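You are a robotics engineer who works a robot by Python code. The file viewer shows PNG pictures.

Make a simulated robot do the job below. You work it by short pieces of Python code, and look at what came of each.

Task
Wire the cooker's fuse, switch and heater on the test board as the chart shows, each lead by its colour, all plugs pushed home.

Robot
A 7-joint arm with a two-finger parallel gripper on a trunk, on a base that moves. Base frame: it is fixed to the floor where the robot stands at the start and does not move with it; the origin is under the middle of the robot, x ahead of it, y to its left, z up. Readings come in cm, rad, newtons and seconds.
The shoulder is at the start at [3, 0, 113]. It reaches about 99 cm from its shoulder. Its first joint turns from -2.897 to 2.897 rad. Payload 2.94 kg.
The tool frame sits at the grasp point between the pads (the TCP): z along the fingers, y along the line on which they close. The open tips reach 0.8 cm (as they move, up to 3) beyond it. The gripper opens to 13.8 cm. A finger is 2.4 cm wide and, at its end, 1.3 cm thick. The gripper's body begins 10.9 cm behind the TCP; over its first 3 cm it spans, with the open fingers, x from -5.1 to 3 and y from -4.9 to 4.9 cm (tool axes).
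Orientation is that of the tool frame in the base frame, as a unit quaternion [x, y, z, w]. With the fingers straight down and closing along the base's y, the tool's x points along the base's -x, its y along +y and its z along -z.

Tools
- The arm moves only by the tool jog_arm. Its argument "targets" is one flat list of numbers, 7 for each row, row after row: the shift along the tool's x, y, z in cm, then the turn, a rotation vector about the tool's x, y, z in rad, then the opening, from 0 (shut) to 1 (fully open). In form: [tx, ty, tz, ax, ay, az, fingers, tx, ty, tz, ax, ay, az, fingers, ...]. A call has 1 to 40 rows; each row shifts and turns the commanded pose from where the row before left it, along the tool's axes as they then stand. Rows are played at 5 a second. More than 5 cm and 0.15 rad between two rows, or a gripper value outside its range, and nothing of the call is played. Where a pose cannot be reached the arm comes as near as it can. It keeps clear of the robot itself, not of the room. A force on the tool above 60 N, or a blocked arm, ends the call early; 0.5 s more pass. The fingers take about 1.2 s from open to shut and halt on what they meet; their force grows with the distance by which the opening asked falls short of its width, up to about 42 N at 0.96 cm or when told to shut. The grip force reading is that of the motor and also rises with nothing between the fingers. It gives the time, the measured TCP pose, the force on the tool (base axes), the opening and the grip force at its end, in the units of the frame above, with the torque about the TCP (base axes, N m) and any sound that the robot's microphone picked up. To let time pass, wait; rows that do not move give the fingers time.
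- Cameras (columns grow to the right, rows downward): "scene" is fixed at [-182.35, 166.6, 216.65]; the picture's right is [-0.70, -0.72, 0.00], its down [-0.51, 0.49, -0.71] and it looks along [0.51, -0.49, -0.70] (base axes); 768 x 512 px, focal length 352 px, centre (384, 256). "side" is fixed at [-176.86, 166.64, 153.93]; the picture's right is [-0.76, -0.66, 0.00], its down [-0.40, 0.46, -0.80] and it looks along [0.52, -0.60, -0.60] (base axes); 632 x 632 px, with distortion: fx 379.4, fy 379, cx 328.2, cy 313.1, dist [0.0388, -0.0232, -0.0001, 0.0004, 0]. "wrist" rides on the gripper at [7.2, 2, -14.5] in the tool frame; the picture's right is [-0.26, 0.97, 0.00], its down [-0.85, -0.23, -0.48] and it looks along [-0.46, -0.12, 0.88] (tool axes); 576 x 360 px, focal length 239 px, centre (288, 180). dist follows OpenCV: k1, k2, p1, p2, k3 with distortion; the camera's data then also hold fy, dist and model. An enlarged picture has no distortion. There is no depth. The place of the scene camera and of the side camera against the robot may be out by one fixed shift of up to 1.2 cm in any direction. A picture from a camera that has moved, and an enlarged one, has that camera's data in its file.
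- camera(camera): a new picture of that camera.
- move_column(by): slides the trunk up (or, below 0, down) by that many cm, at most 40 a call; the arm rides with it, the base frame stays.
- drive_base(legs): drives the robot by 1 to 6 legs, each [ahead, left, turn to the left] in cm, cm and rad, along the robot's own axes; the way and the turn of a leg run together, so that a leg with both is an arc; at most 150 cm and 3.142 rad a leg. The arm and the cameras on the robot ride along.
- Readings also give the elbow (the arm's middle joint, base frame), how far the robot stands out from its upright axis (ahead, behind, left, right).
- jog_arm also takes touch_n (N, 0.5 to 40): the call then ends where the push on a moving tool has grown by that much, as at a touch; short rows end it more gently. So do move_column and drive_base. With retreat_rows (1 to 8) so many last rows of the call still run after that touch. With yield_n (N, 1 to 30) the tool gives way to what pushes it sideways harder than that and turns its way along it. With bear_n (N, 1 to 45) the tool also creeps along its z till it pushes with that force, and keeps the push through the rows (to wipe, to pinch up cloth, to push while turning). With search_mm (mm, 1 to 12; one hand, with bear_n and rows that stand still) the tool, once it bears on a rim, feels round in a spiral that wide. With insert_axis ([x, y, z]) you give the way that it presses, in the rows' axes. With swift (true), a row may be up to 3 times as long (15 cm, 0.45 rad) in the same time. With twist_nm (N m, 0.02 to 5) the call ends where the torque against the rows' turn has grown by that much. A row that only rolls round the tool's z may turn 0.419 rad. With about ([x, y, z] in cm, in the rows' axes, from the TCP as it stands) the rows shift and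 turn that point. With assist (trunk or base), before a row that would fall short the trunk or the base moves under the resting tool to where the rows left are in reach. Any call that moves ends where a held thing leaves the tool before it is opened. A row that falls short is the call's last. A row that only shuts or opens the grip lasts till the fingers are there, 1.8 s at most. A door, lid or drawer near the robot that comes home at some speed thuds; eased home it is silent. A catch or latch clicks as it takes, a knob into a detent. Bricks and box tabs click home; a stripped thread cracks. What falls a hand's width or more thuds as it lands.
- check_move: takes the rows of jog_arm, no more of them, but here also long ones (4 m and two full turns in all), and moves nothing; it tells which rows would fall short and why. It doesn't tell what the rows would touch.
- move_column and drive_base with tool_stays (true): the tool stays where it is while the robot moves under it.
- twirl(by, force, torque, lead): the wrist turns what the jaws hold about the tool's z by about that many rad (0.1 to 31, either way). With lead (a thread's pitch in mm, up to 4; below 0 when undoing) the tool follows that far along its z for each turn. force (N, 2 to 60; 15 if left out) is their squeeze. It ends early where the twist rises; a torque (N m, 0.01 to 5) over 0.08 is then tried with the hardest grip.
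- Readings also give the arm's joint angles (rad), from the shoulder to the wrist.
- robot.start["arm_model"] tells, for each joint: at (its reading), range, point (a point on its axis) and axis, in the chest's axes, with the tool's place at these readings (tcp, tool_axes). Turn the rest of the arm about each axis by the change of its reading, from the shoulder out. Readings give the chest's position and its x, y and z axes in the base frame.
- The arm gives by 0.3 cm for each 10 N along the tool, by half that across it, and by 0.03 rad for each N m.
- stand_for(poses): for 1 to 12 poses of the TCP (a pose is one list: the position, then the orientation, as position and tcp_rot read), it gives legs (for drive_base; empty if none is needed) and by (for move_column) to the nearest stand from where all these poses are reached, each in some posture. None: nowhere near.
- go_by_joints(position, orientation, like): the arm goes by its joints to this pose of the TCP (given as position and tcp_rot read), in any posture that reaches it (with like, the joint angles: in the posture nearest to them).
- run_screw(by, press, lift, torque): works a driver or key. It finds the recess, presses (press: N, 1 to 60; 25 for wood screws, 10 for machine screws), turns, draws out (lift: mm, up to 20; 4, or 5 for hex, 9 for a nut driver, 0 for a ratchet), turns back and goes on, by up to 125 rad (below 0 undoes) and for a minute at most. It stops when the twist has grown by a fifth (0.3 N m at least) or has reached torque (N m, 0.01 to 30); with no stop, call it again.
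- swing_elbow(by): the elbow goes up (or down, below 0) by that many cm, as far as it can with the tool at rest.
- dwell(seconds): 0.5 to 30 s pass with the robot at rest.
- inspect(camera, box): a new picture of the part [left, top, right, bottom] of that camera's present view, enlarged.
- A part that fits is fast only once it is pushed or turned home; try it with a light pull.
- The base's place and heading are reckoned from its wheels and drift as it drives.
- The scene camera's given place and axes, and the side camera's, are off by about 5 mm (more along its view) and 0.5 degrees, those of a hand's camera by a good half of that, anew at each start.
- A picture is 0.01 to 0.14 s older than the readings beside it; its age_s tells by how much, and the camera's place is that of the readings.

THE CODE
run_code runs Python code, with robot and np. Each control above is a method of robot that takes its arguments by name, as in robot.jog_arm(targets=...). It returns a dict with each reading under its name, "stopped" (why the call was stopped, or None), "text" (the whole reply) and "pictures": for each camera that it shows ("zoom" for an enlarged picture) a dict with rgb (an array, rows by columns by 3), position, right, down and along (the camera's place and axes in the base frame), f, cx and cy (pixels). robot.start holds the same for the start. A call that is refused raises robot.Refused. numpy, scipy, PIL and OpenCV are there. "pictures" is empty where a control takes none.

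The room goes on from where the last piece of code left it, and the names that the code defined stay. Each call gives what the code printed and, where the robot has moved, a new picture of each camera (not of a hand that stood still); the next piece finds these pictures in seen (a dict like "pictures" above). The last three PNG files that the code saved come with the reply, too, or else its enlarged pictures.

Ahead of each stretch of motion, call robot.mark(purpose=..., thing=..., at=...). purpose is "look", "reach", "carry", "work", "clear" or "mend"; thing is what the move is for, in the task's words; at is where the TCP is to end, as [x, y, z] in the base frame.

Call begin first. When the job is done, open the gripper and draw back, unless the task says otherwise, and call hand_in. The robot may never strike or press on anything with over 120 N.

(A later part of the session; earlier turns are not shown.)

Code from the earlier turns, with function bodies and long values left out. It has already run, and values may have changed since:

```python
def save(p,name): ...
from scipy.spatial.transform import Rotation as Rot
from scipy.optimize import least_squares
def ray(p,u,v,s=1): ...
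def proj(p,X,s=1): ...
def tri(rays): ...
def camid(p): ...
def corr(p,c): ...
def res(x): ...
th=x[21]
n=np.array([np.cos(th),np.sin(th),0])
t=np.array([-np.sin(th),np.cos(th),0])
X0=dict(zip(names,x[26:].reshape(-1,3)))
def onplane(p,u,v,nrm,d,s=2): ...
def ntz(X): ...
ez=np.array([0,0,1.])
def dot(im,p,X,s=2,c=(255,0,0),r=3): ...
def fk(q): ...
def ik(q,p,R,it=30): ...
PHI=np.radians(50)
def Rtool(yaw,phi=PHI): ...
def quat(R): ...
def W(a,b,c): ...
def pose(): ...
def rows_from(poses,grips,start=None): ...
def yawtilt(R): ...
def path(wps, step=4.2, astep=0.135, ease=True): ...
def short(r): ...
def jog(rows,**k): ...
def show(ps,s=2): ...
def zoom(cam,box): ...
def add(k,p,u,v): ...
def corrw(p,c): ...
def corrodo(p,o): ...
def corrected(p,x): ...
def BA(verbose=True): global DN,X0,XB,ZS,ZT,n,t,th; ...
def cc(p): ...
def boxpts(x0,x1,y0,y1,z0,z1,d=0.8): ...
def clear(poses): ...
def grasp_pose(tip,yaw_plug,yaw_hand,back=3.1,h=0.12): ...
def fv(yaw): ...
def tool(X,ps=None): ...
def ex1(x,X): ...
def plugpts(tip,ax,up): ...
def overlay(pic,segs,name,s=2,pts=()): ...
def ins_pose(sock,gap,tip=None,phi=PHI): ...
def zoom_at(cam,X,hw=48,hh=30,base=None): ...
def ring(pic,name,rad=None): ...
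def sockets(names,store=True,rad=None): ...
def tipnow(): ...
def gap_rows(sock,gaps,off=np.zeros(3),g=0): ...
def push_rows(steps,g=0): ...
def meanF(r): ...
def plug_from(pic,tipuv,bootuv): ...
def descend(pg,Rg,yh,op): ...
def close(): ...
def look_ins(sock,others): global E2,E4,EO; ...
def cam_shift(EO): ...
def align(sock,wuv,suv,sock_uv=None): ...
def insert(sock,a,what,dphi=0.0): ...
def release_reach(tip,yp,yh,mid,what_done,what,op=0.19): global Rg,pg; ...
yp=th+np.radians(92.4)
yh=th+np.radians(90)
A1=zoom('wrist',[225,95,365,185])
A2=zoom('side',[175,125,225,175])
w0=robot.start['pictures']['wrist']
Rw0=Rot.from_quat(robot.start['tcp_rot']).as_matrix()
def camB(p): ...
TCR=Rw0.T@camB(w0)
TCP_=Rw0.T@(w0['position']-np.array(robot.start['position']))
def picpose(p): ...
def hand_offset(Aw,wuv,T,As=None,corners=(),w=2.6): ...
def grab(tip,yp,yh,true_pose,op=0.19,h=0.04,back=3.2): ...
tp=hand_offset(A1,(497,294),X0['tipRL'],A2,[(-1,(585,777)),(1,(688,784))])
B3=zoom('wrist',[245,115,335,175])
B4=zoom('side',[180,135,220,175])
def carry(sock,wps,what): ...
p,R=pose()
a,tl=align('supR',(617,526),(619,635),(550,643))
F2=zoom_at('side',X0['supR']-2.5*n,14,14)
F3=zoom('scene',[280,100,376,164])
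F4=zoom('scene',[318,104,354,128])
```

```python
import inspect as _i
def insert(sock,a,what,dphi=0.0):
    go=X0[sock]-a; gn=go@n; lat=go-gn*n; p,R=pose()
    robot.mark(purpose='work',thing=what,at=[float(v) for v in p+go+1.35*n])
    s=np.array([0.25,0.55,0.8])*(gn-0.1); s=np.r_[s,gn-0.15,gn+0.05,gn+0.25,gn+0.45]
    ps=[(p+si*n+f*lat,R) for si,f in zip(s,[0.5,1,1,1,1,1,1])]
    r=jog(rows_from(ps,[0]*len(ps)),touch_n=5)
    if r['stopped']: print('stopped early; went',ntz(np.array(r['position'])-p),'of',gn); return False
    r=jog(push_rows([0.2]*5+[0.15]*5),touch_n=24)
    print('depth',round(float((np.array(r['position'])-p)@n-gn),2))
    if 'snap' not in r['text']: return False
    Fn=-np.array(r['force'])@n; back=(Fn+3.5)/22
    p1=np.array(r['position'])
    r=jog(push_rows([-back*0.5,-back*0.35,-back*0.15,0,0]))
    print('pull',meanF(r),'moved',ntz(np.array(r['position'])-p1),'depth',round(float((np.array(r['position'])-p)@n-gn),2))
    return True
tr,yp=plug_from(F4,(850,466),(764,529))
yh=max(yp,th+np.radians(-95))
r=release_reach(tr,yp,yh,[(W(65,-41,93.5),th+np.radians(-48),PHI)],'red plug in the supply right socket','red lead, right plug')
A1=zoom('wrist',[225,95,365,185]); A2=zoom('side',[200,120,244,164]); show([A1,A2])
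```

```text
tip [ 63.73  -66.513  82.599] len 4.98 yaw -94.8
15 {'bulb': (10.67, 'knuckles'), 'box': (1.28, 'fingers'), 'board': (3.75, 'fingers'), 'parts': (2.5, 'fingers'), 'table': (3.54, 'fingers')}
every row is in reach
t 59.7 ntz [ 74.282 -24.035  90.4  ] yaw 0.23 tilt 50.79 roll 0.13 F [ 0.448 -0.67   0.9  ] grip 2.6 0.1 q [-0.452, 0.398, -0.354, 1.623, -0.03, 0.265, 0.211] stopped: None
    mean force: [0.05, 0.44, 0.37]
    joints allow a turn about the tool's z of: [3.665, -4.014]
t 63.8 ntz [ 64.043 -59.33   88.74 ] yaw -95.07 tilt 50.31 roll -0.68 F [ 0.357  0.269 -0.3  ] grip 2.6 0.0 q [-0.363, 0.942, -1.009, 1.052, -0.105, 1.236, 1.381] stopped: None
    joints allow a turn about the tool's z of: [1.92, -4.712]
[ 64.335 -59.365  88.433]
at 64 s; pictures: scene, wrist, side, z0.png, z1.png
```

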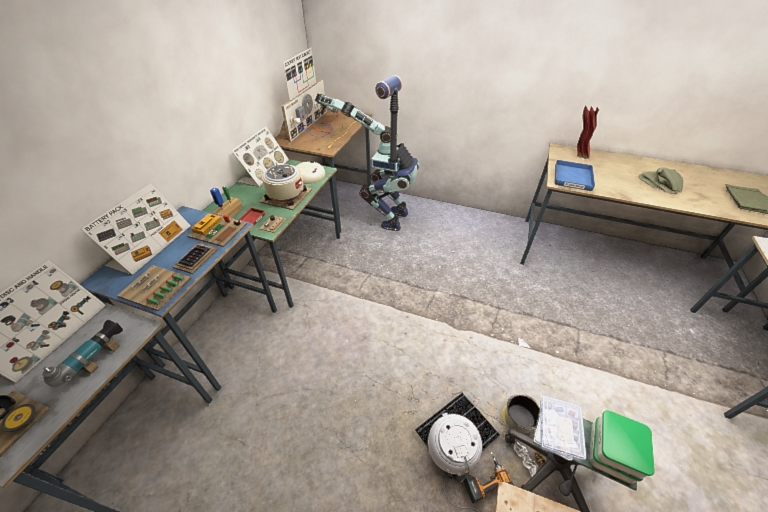

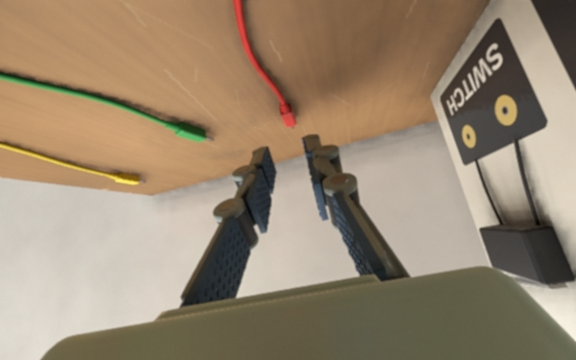

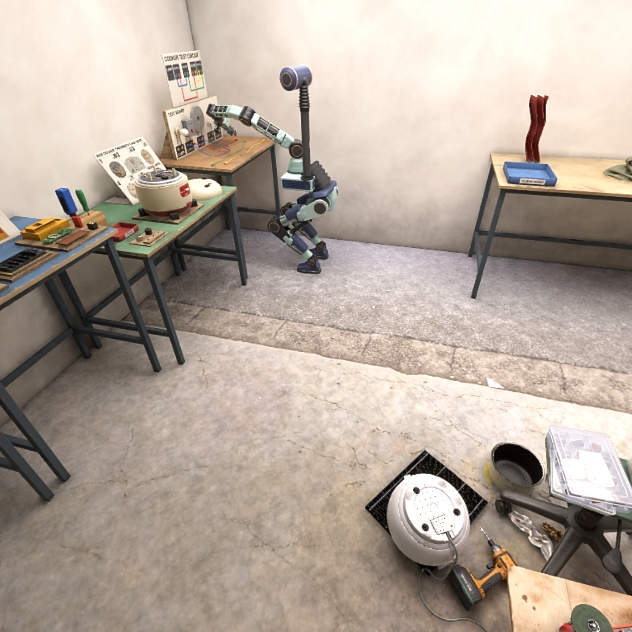

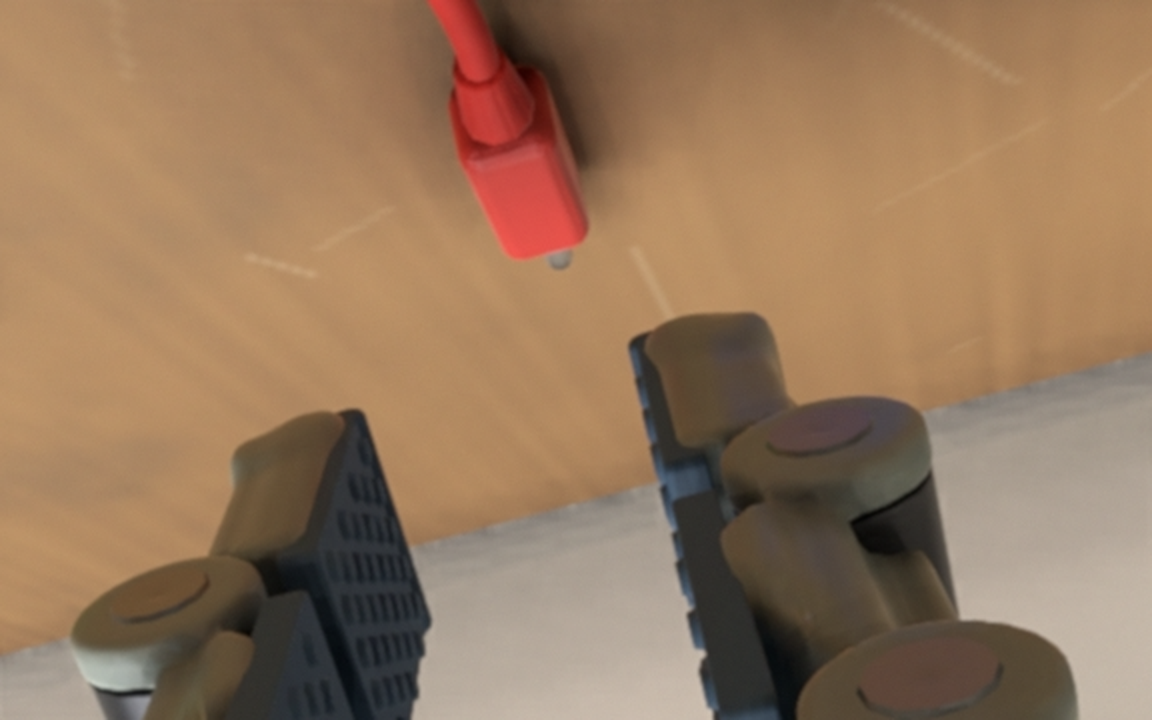

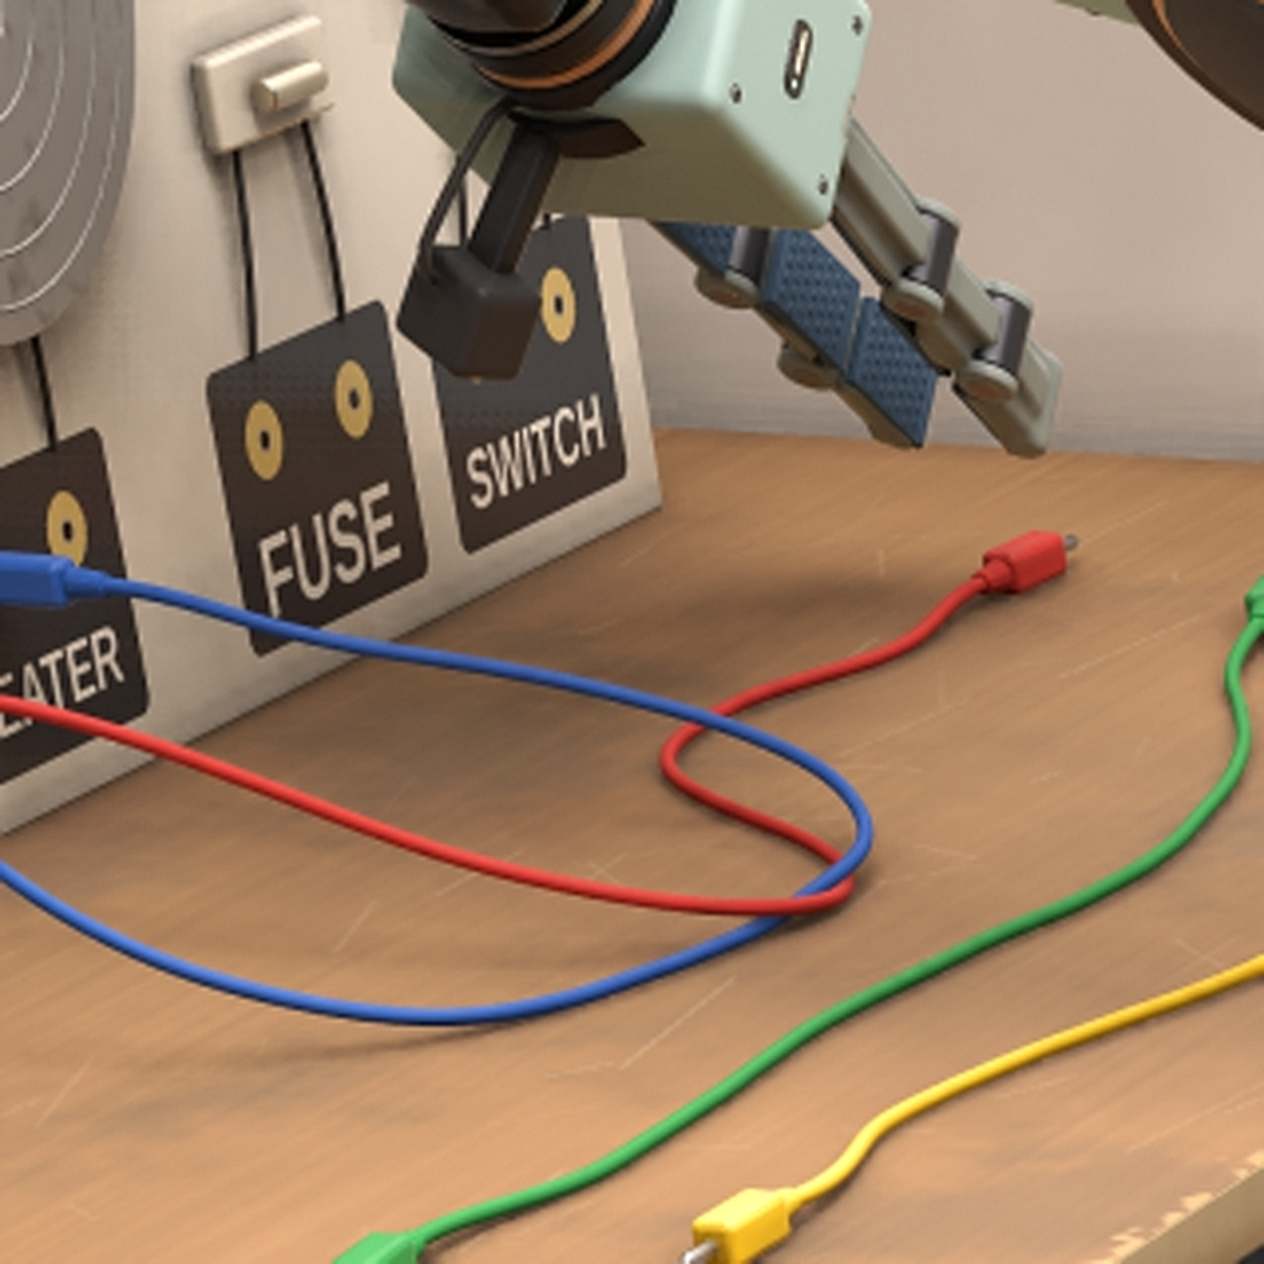

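```python
plug_from(A1,(560,259),(477,67)); t2,_=plug_from(A2,(1076,541),(980,581))
sockets(['swL','swR'],store=False)
tr2=tr*0.7+t2*0.3
tp=hand_offset(A1,(560,259),tr2,A2,[(1,(920,449)),(-1,(1015,456))])
r=grab(tr2,yp,yh,tp,h=0.08); PG=pose()
B3=zoom('wrist',[245,115,335,175]); B4=zoom('side',[205,120,245,160]); show([B3,B4])
```

```text
tip [ 63.626 -66.094  82.599] len 4.98 yaw -94.2
tip [ 63.773 -66.462  82.599] len 4.82 yaw -96.7
swL dt,dz,r [-0.151 -0.182  0.935] n 72 err 0.005
swR dt,dz,r [-0.282 -0.186  0.938] n 48 err 0.005
offset [ 0.122 -0.113  0.128] res [ 0.776 -0.16   1.793  0.462 -2.219  0.027] pic-vs-reading [-0.157 -0.193 -0.131]
t 66.4 ntz [ 63.994 -61.584  84.81 ] yaw -94.67 tilt 49.9 roll 0.1 F [-0.582  0.401  0.4  ] grip 2.57 0.1 q [-0.339, 0.974, -0.991, 1.119, -0.093, 1.127, 1.403] stopped: None
    joints allow a turn about the tool's z of: [1.92, -4.712]
t 67.8 ntz [ 63.989 -61.593  84.79 ] yaw -94.67 tilt 49.9 roll 0.1 F [ 0.491  0.538 -0.1  ] grip 1.1 42.3 q [-0.339, 0.974, -0.993, 1.119, -0.093, 1.127, 1.403] stopped: None
    mean force: [-0.15, -0.25, 0.27]
    joints allow a turn about the tool's z of: [1.92, -4.712]
at 68 s; pictures: scene, wrist, side, z0.png, z1.png
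```

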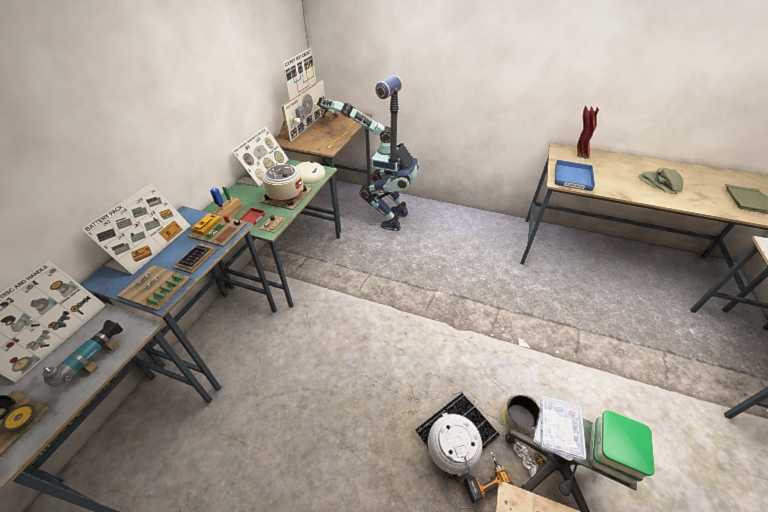

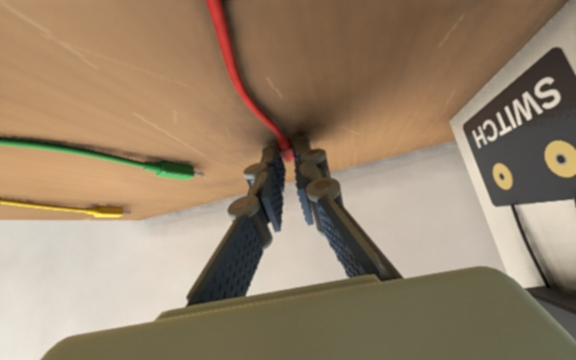

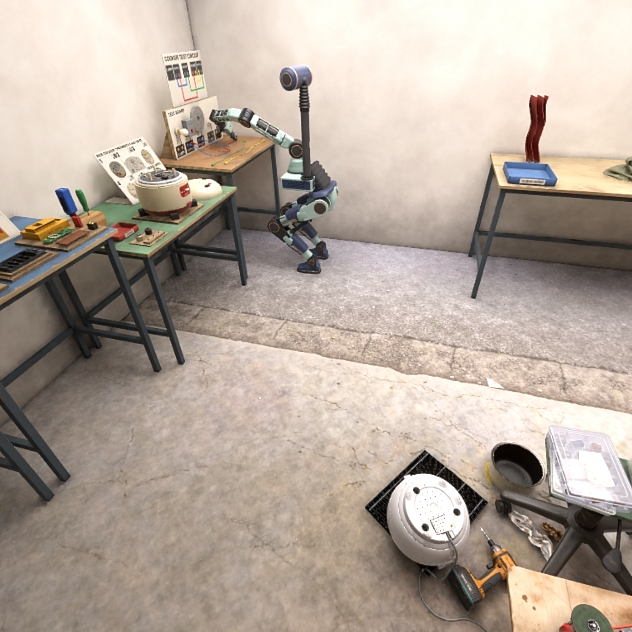

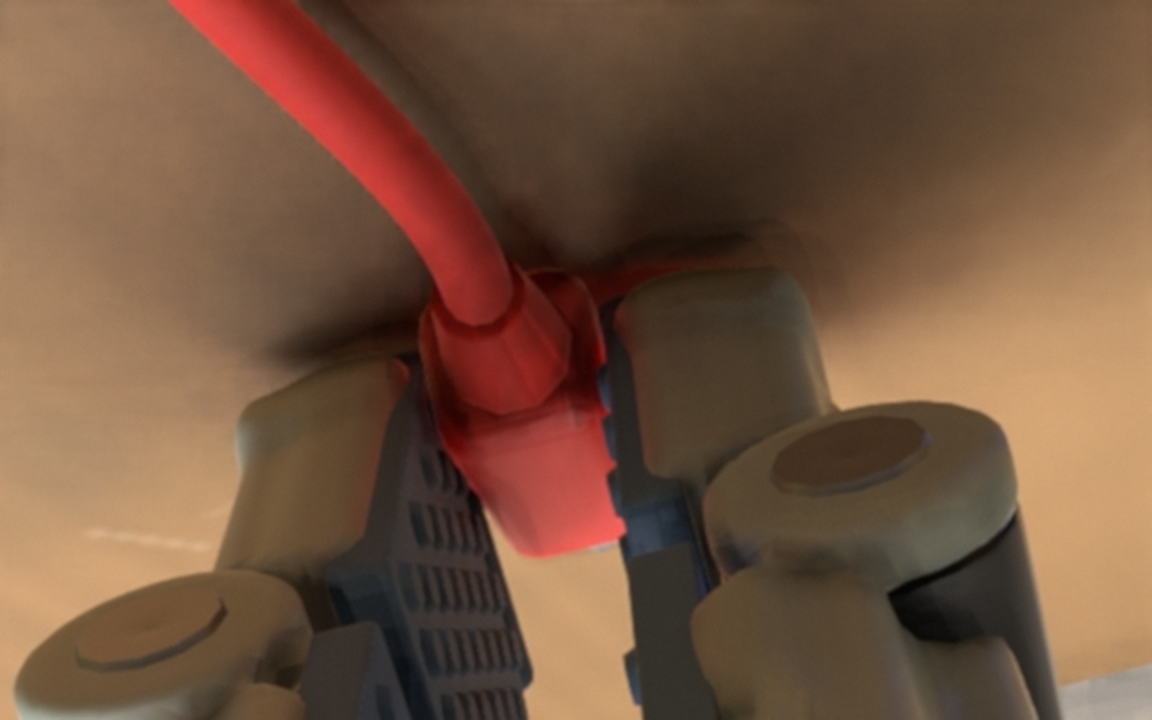

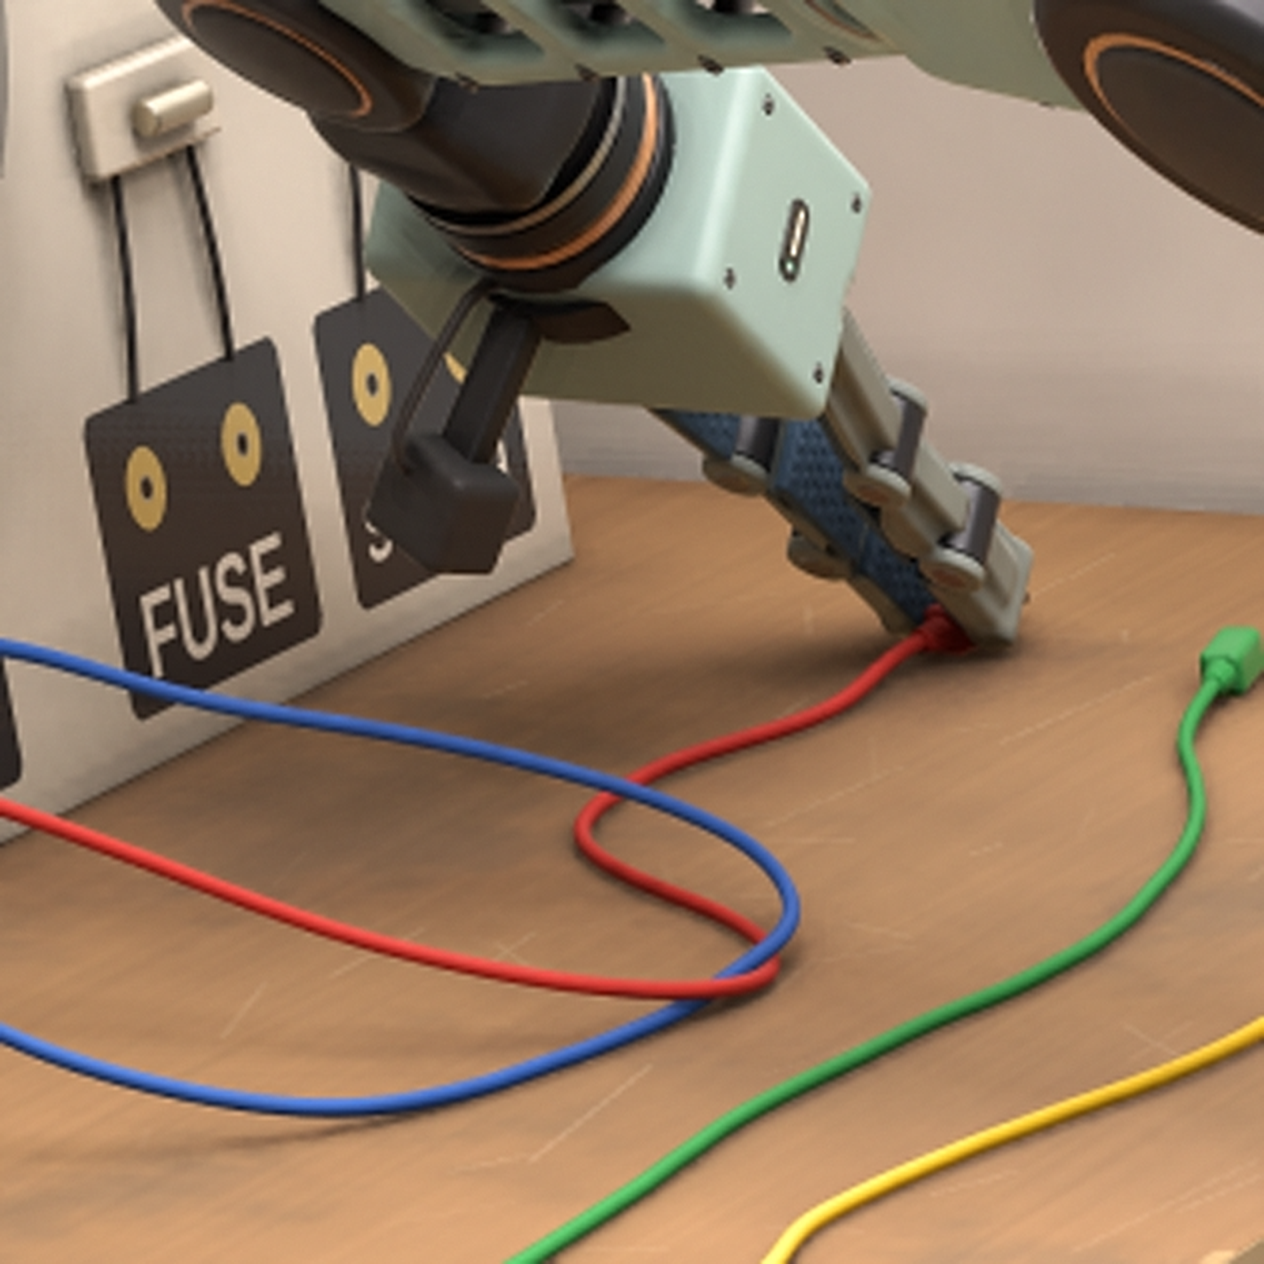

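```python
TIP=np.array([-1.5,-0.1,5.1])
p,R=pose()
r=carry('fuseL',[(p+3*ez+1.0*t,th+np.radians(-84),PHI),(W(65,-53.5,90.6),th+np.radians(-30),PHI)],'red lead, right plug, to the fuse left socket')
look_ins('fuseL',['heatR','swL','swR'])
```

```text
15 {'bulb': (22.88, 'wrist'), 'box': (11.49, 'wrist'), 'board': (3.85, 'fingers'), 'parts': (4.45, 'knuckles'), 'table': (2.86, 'fingers')}
every row is in reach
t 71.9 ntz [ 70.988 -49.326  90.15 ] yaw -0.02 tilt 49.98 roll 0.05 F [ 0.178  0.582 -0.3  ] grip 1.1 41.5 q [0.632, 0.365, 0.367, 1.67, 0.429, 0.323, -0.691] stopped: None
    joints allow a turn about the tool's z of: [4.189, -3.491]
[ 70.883 -49.149  90.143]
fuseL dt,dz,r [ 0.041 -0.011  1.   ] n 16 err 0.006
heatR dt,dz,r [ 0.023 -0.02   1.   ] n 72 err 0.005
swL dt,dz,r [ 0.023 -0.009  1.   ] n 72 err 0.006
swR dt,dz,r [-0.008 -0.009  1.   ] n 72 err 0.007
at 72 s; pictures: scene, wrist, side, z0.png, z1.png
```

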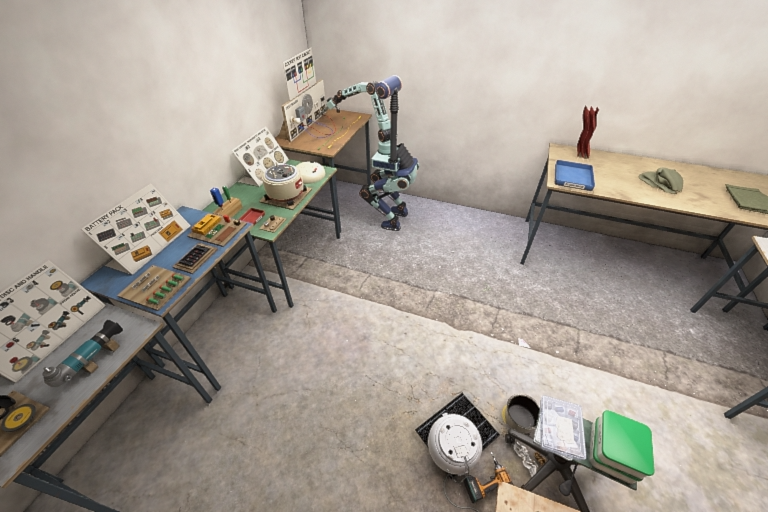

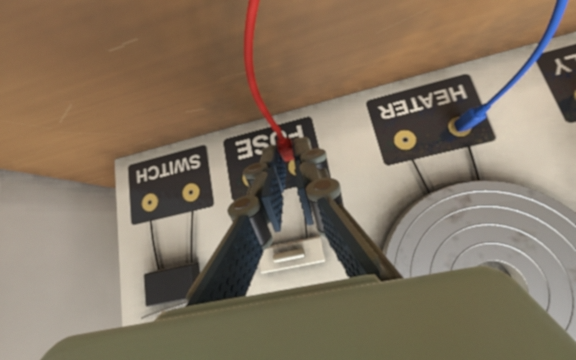

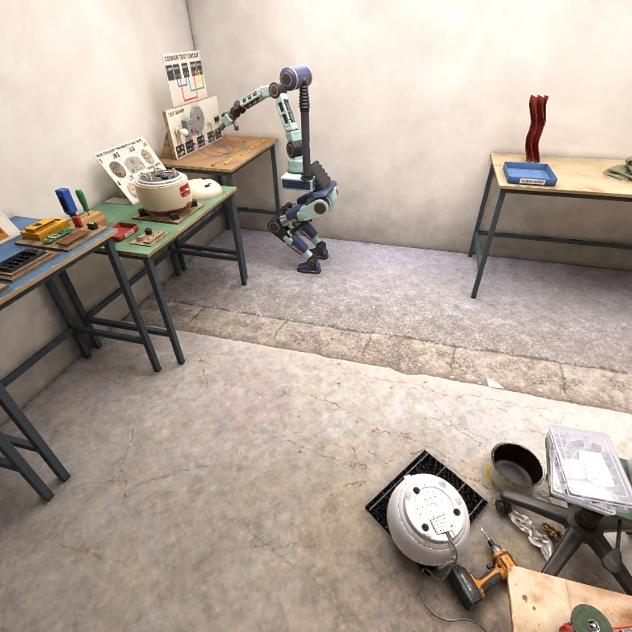

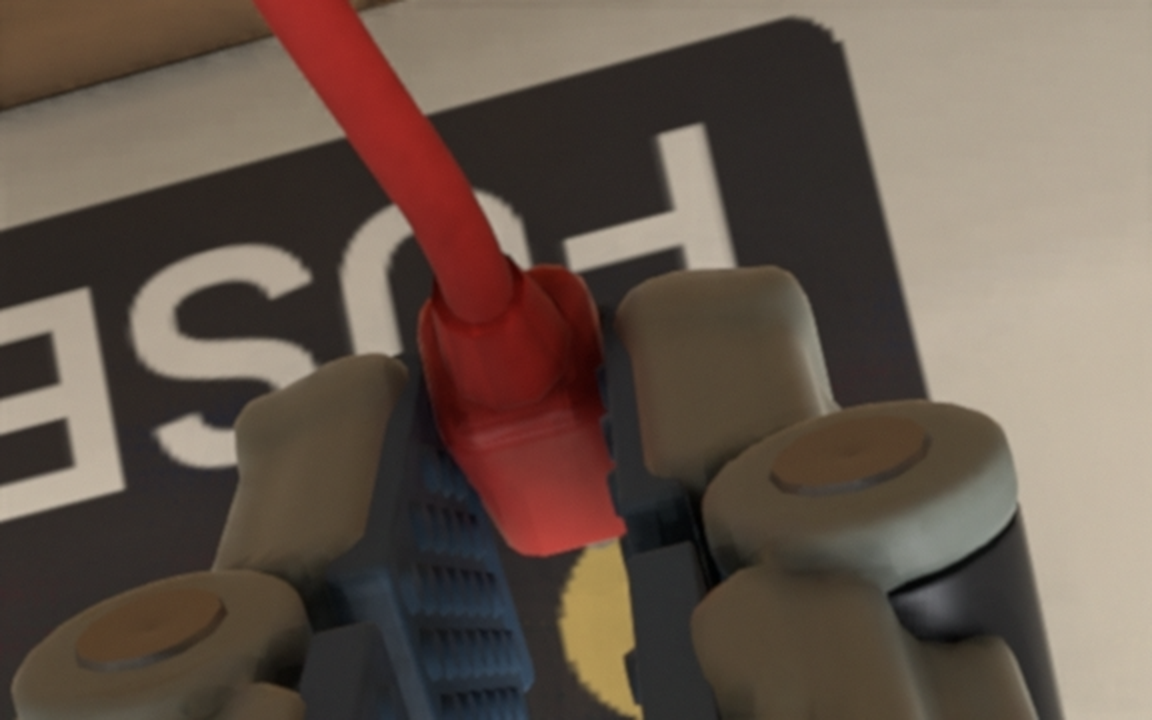

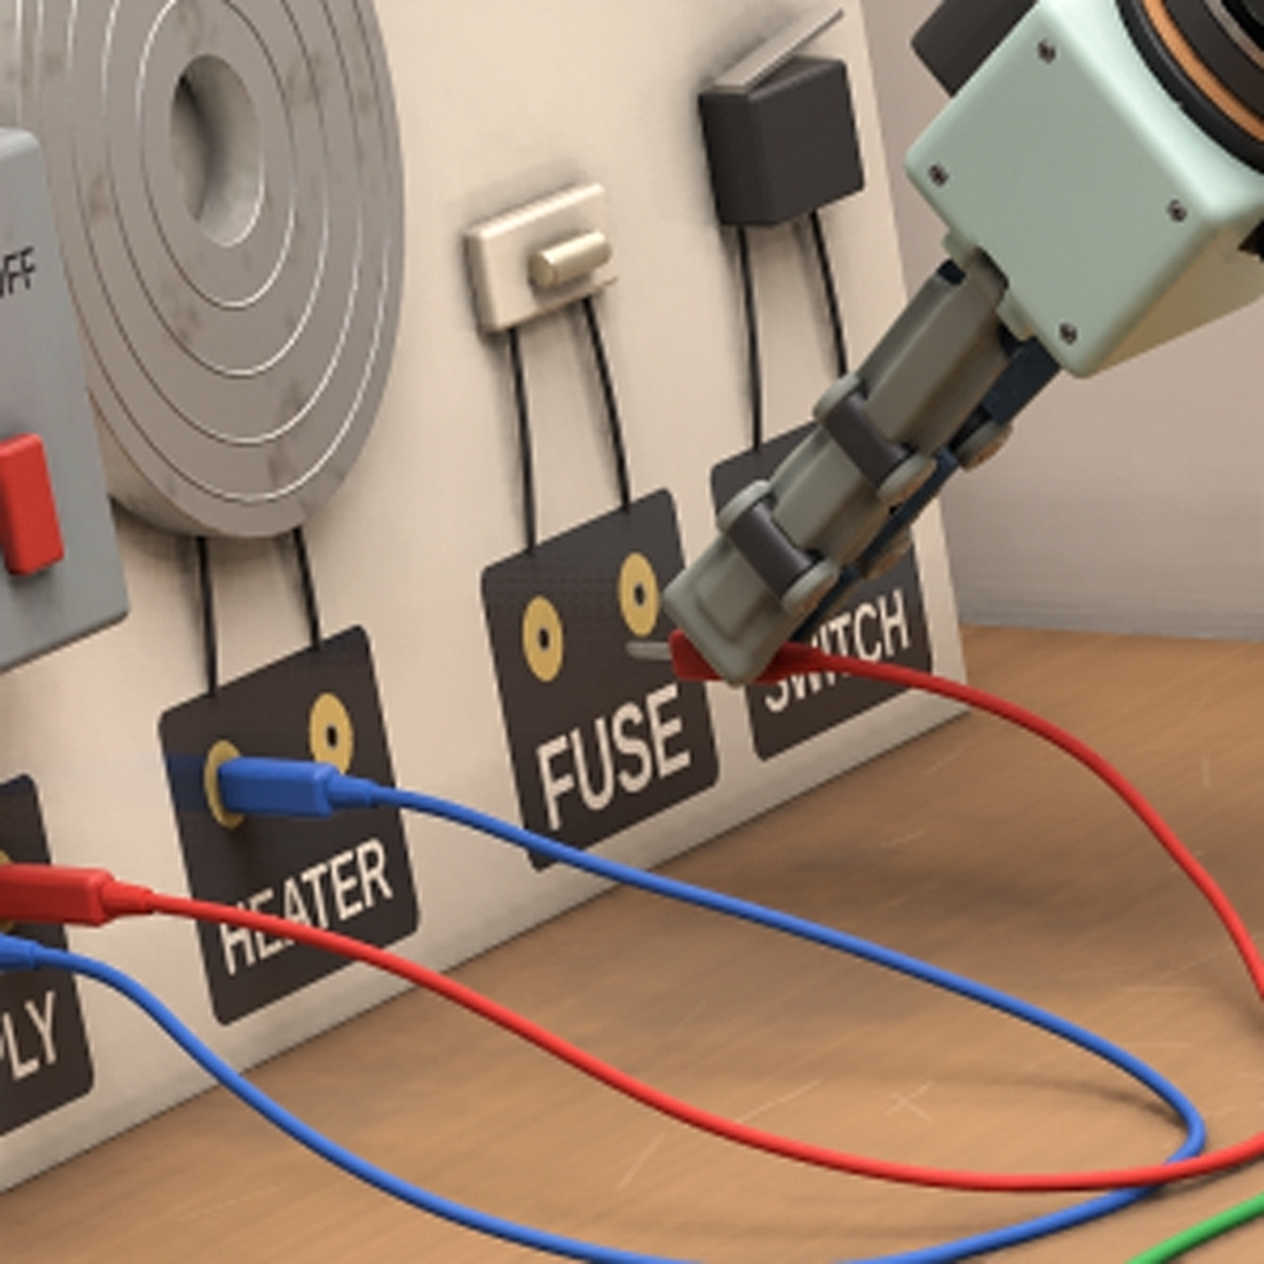

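```python
a,tl=align('fuseL',(601,532),(628,650),(543,639))
ok=insert('fuseL',a,'red plug into the fuse left socket')
F2=zoom_at('side',X0['fuseL']-2.5*n,14,14); F3=zoom('scene',[280,100,376,164]); F4=zoom('side',[200,140,240,180]); show([F2,F3,F4])
```

```text
side bias [ 0.233 -0.166]
shift [ 0.018 -0.02   0.008] tip in tool [-1.199 -0.09   5.046] miss [0.0, 0.0] to go [2.113 0.187 0.183]
t 73.7 ntz [ 73.465 -49.018  90.16 ] yaw -0.34 tilt 49.66 roll 0.02 F [-2.415 -0.139 -0.3  ] grip 1.1 41.9 q [0.545, 0.421, 0.297, 1.569, 0.368, 0.356, -0.614] stopped: None
    joints allow a turn about the tool's z of: [4.189, -3.491]
t 76.0 ntz [ 74.342 -49.141  90.31 ] yaw 0.03 tilt 48.7 roll 0.2 F [-20.309   2.735  -0.5  ] grip 1.08 41.2 q [0.501, 0.454, 0.257, 1.506, 0.335, 0.398, -0.572] stopped: None
    joints allow a turn about the tool's z of: [4.014, -3.491]
    heard: snap
depth 1.24
t 77.1 ntz [ 74.283 -48.989  90.25 ] yaw -0.29 tilt 49.93 roll 0.06 F [ 2.82  -1.292 -2.3  ] grip 1.08 41.5 q [0.522, 0.44, 0.281, 1.539, 0.354, 0.36, -0.593] stopped: None
    mean force: [2.65, -0.11, -2.64]
    joints allow a turn about the tool's z of: [4.189, -3.491]
pull [ 2.323 -1.279 -2.64 ] moved [-0.058  0.152 -0.06 ] depth 1.18
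at 77 s; pictures: scene, wrist, side, z0.png, z1.png, z2.png
```

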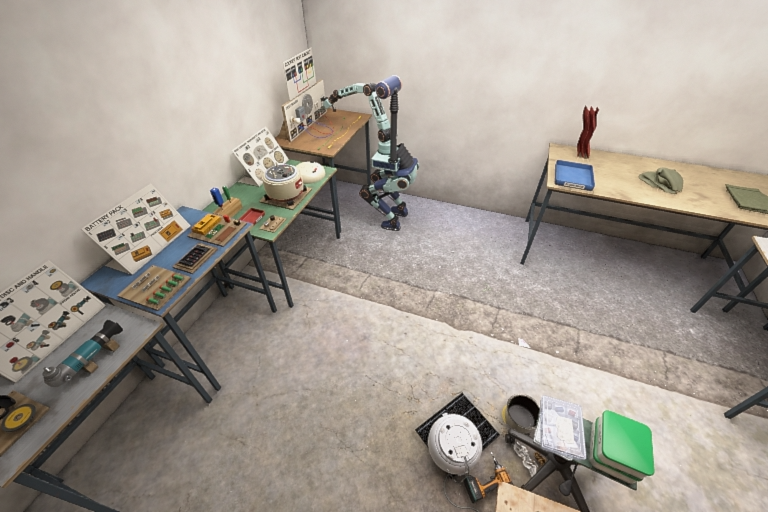

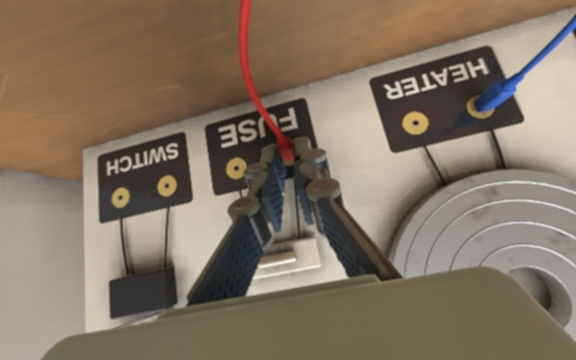

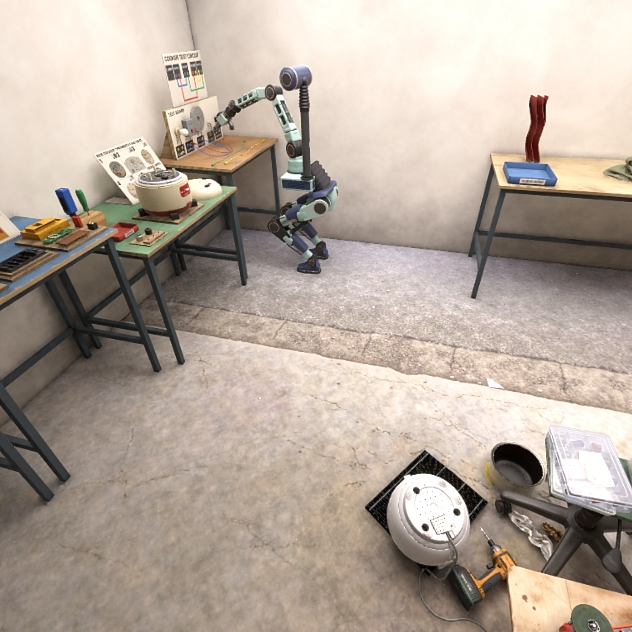

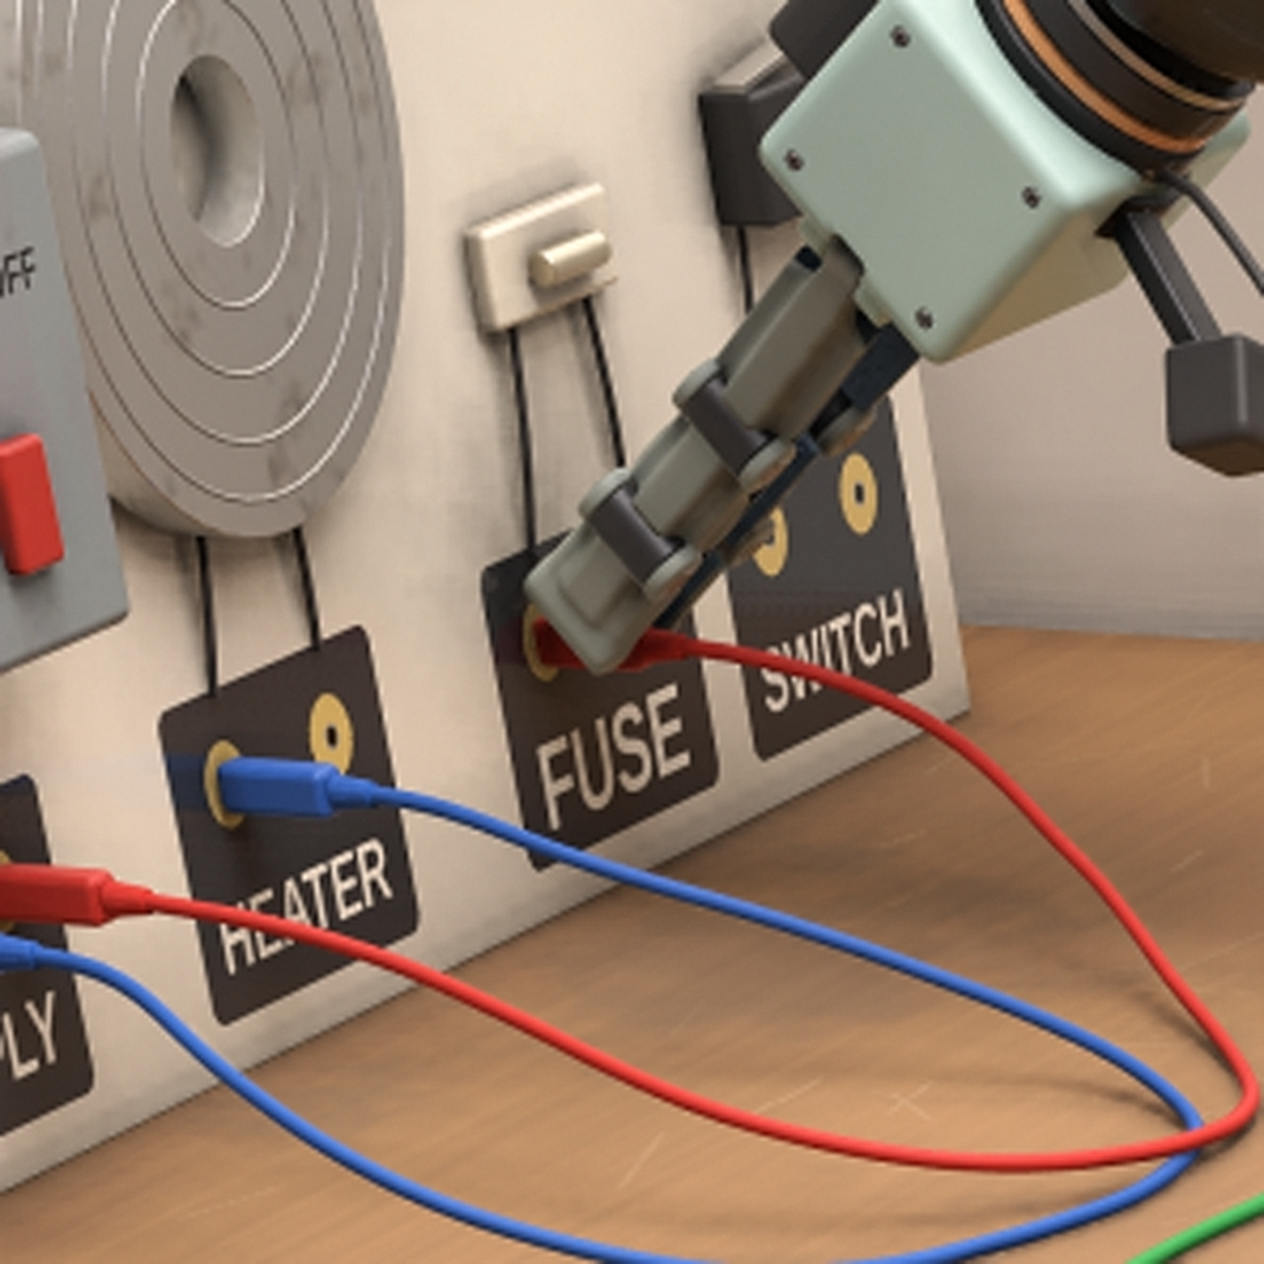

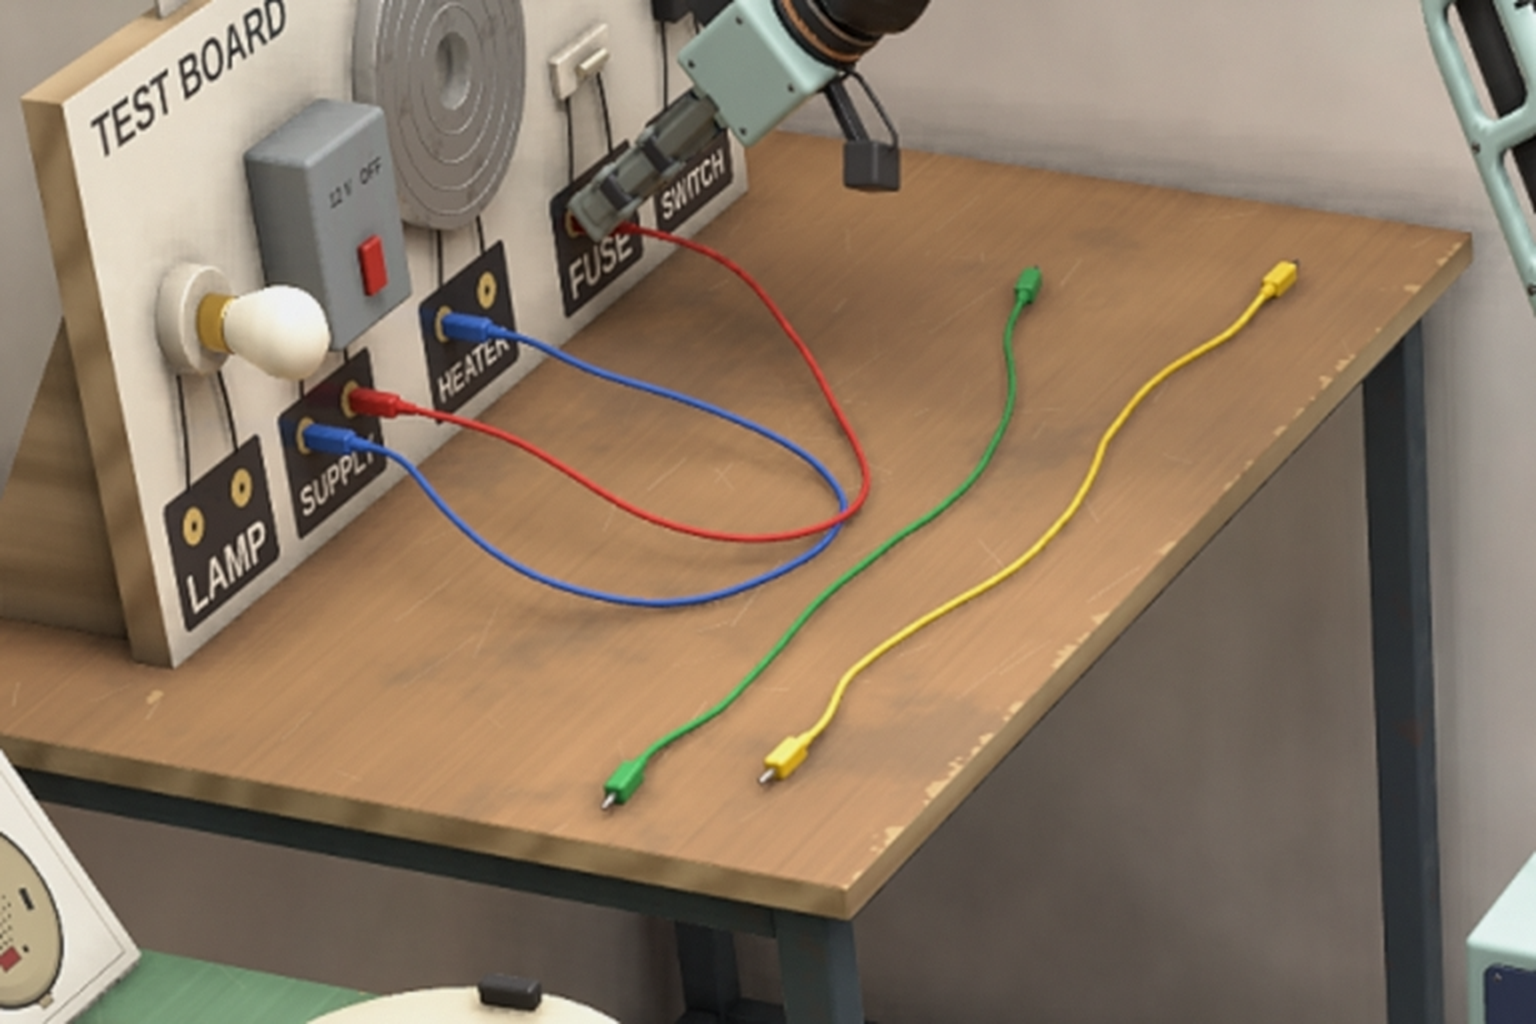

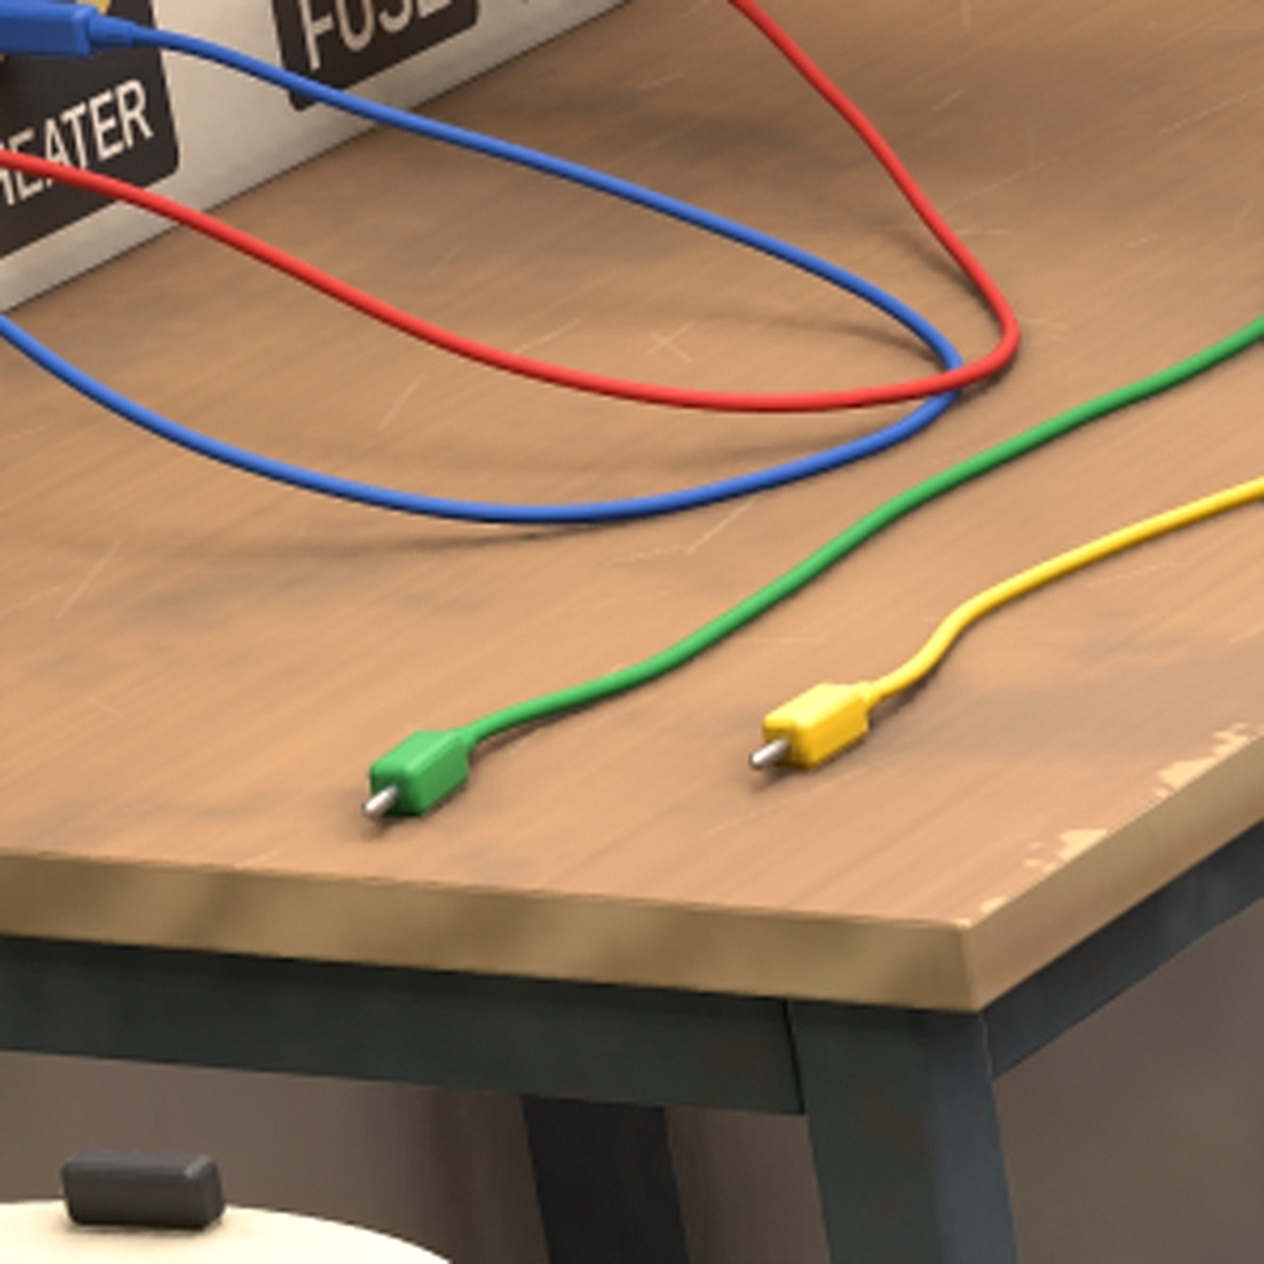

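```python
plug_from(F4,(366,809),(470,738))
yp=th+np.radians(95.6); yh=yp
r=release_reach(X0['tipGL'],yp,yh,[(W(59,-26,94),th+np.radians(50),PHI)],'red plug in the fuse left socket','green lead, left plug')
A1=zoom('wrist',[225,95,365,185]); A2=zoom('side',[185,130,229,174]); show([A1,A2])
```

```text
tip [49.286  3.074 82.599] len 5.13 yaw 93.7
15 {'bulb': (13.42, 'fingers'), 'box': (10.42, 'fingers'), 'board': (5.03, 'fingers'), 'parts': (3.36, 'fingers'), 'table': (3.54, 'fingers')}
every row is in reach
t 77.9 ntz [ 74.172 -49.034  90.38 ] yaw -0.29 tilt 49.93 roll 0.06 F [-0.356 -0.716 -1.1  ] grip 2.56 0.1 q [0.525, 0.435, 0.283, 1.545, 0.356, 0.36, -0.595] stopped: None
    mean force: [0.88, -0.33, -0.46]
    joints allow a turn about the tool's z of: [4.189, -3.491]
t 81.5 ntz [49.604 -4.313 88.51 ] yaw 95.69 tilt 49.83 roll -0.18 F [ 0.403 -0.089 -1.5  ] grip 2.56 0.1 q [0.499, 0.475, 0.874, 1.716, 0.593, 1.004, -1.688] stopped: None
    joints allow a turn about the tool's z of: [4.887, -2.618]
[49.914 -4.066 88.433]
at 81 s; pictures: scene, wrist, side, z0.png, z1.png
```

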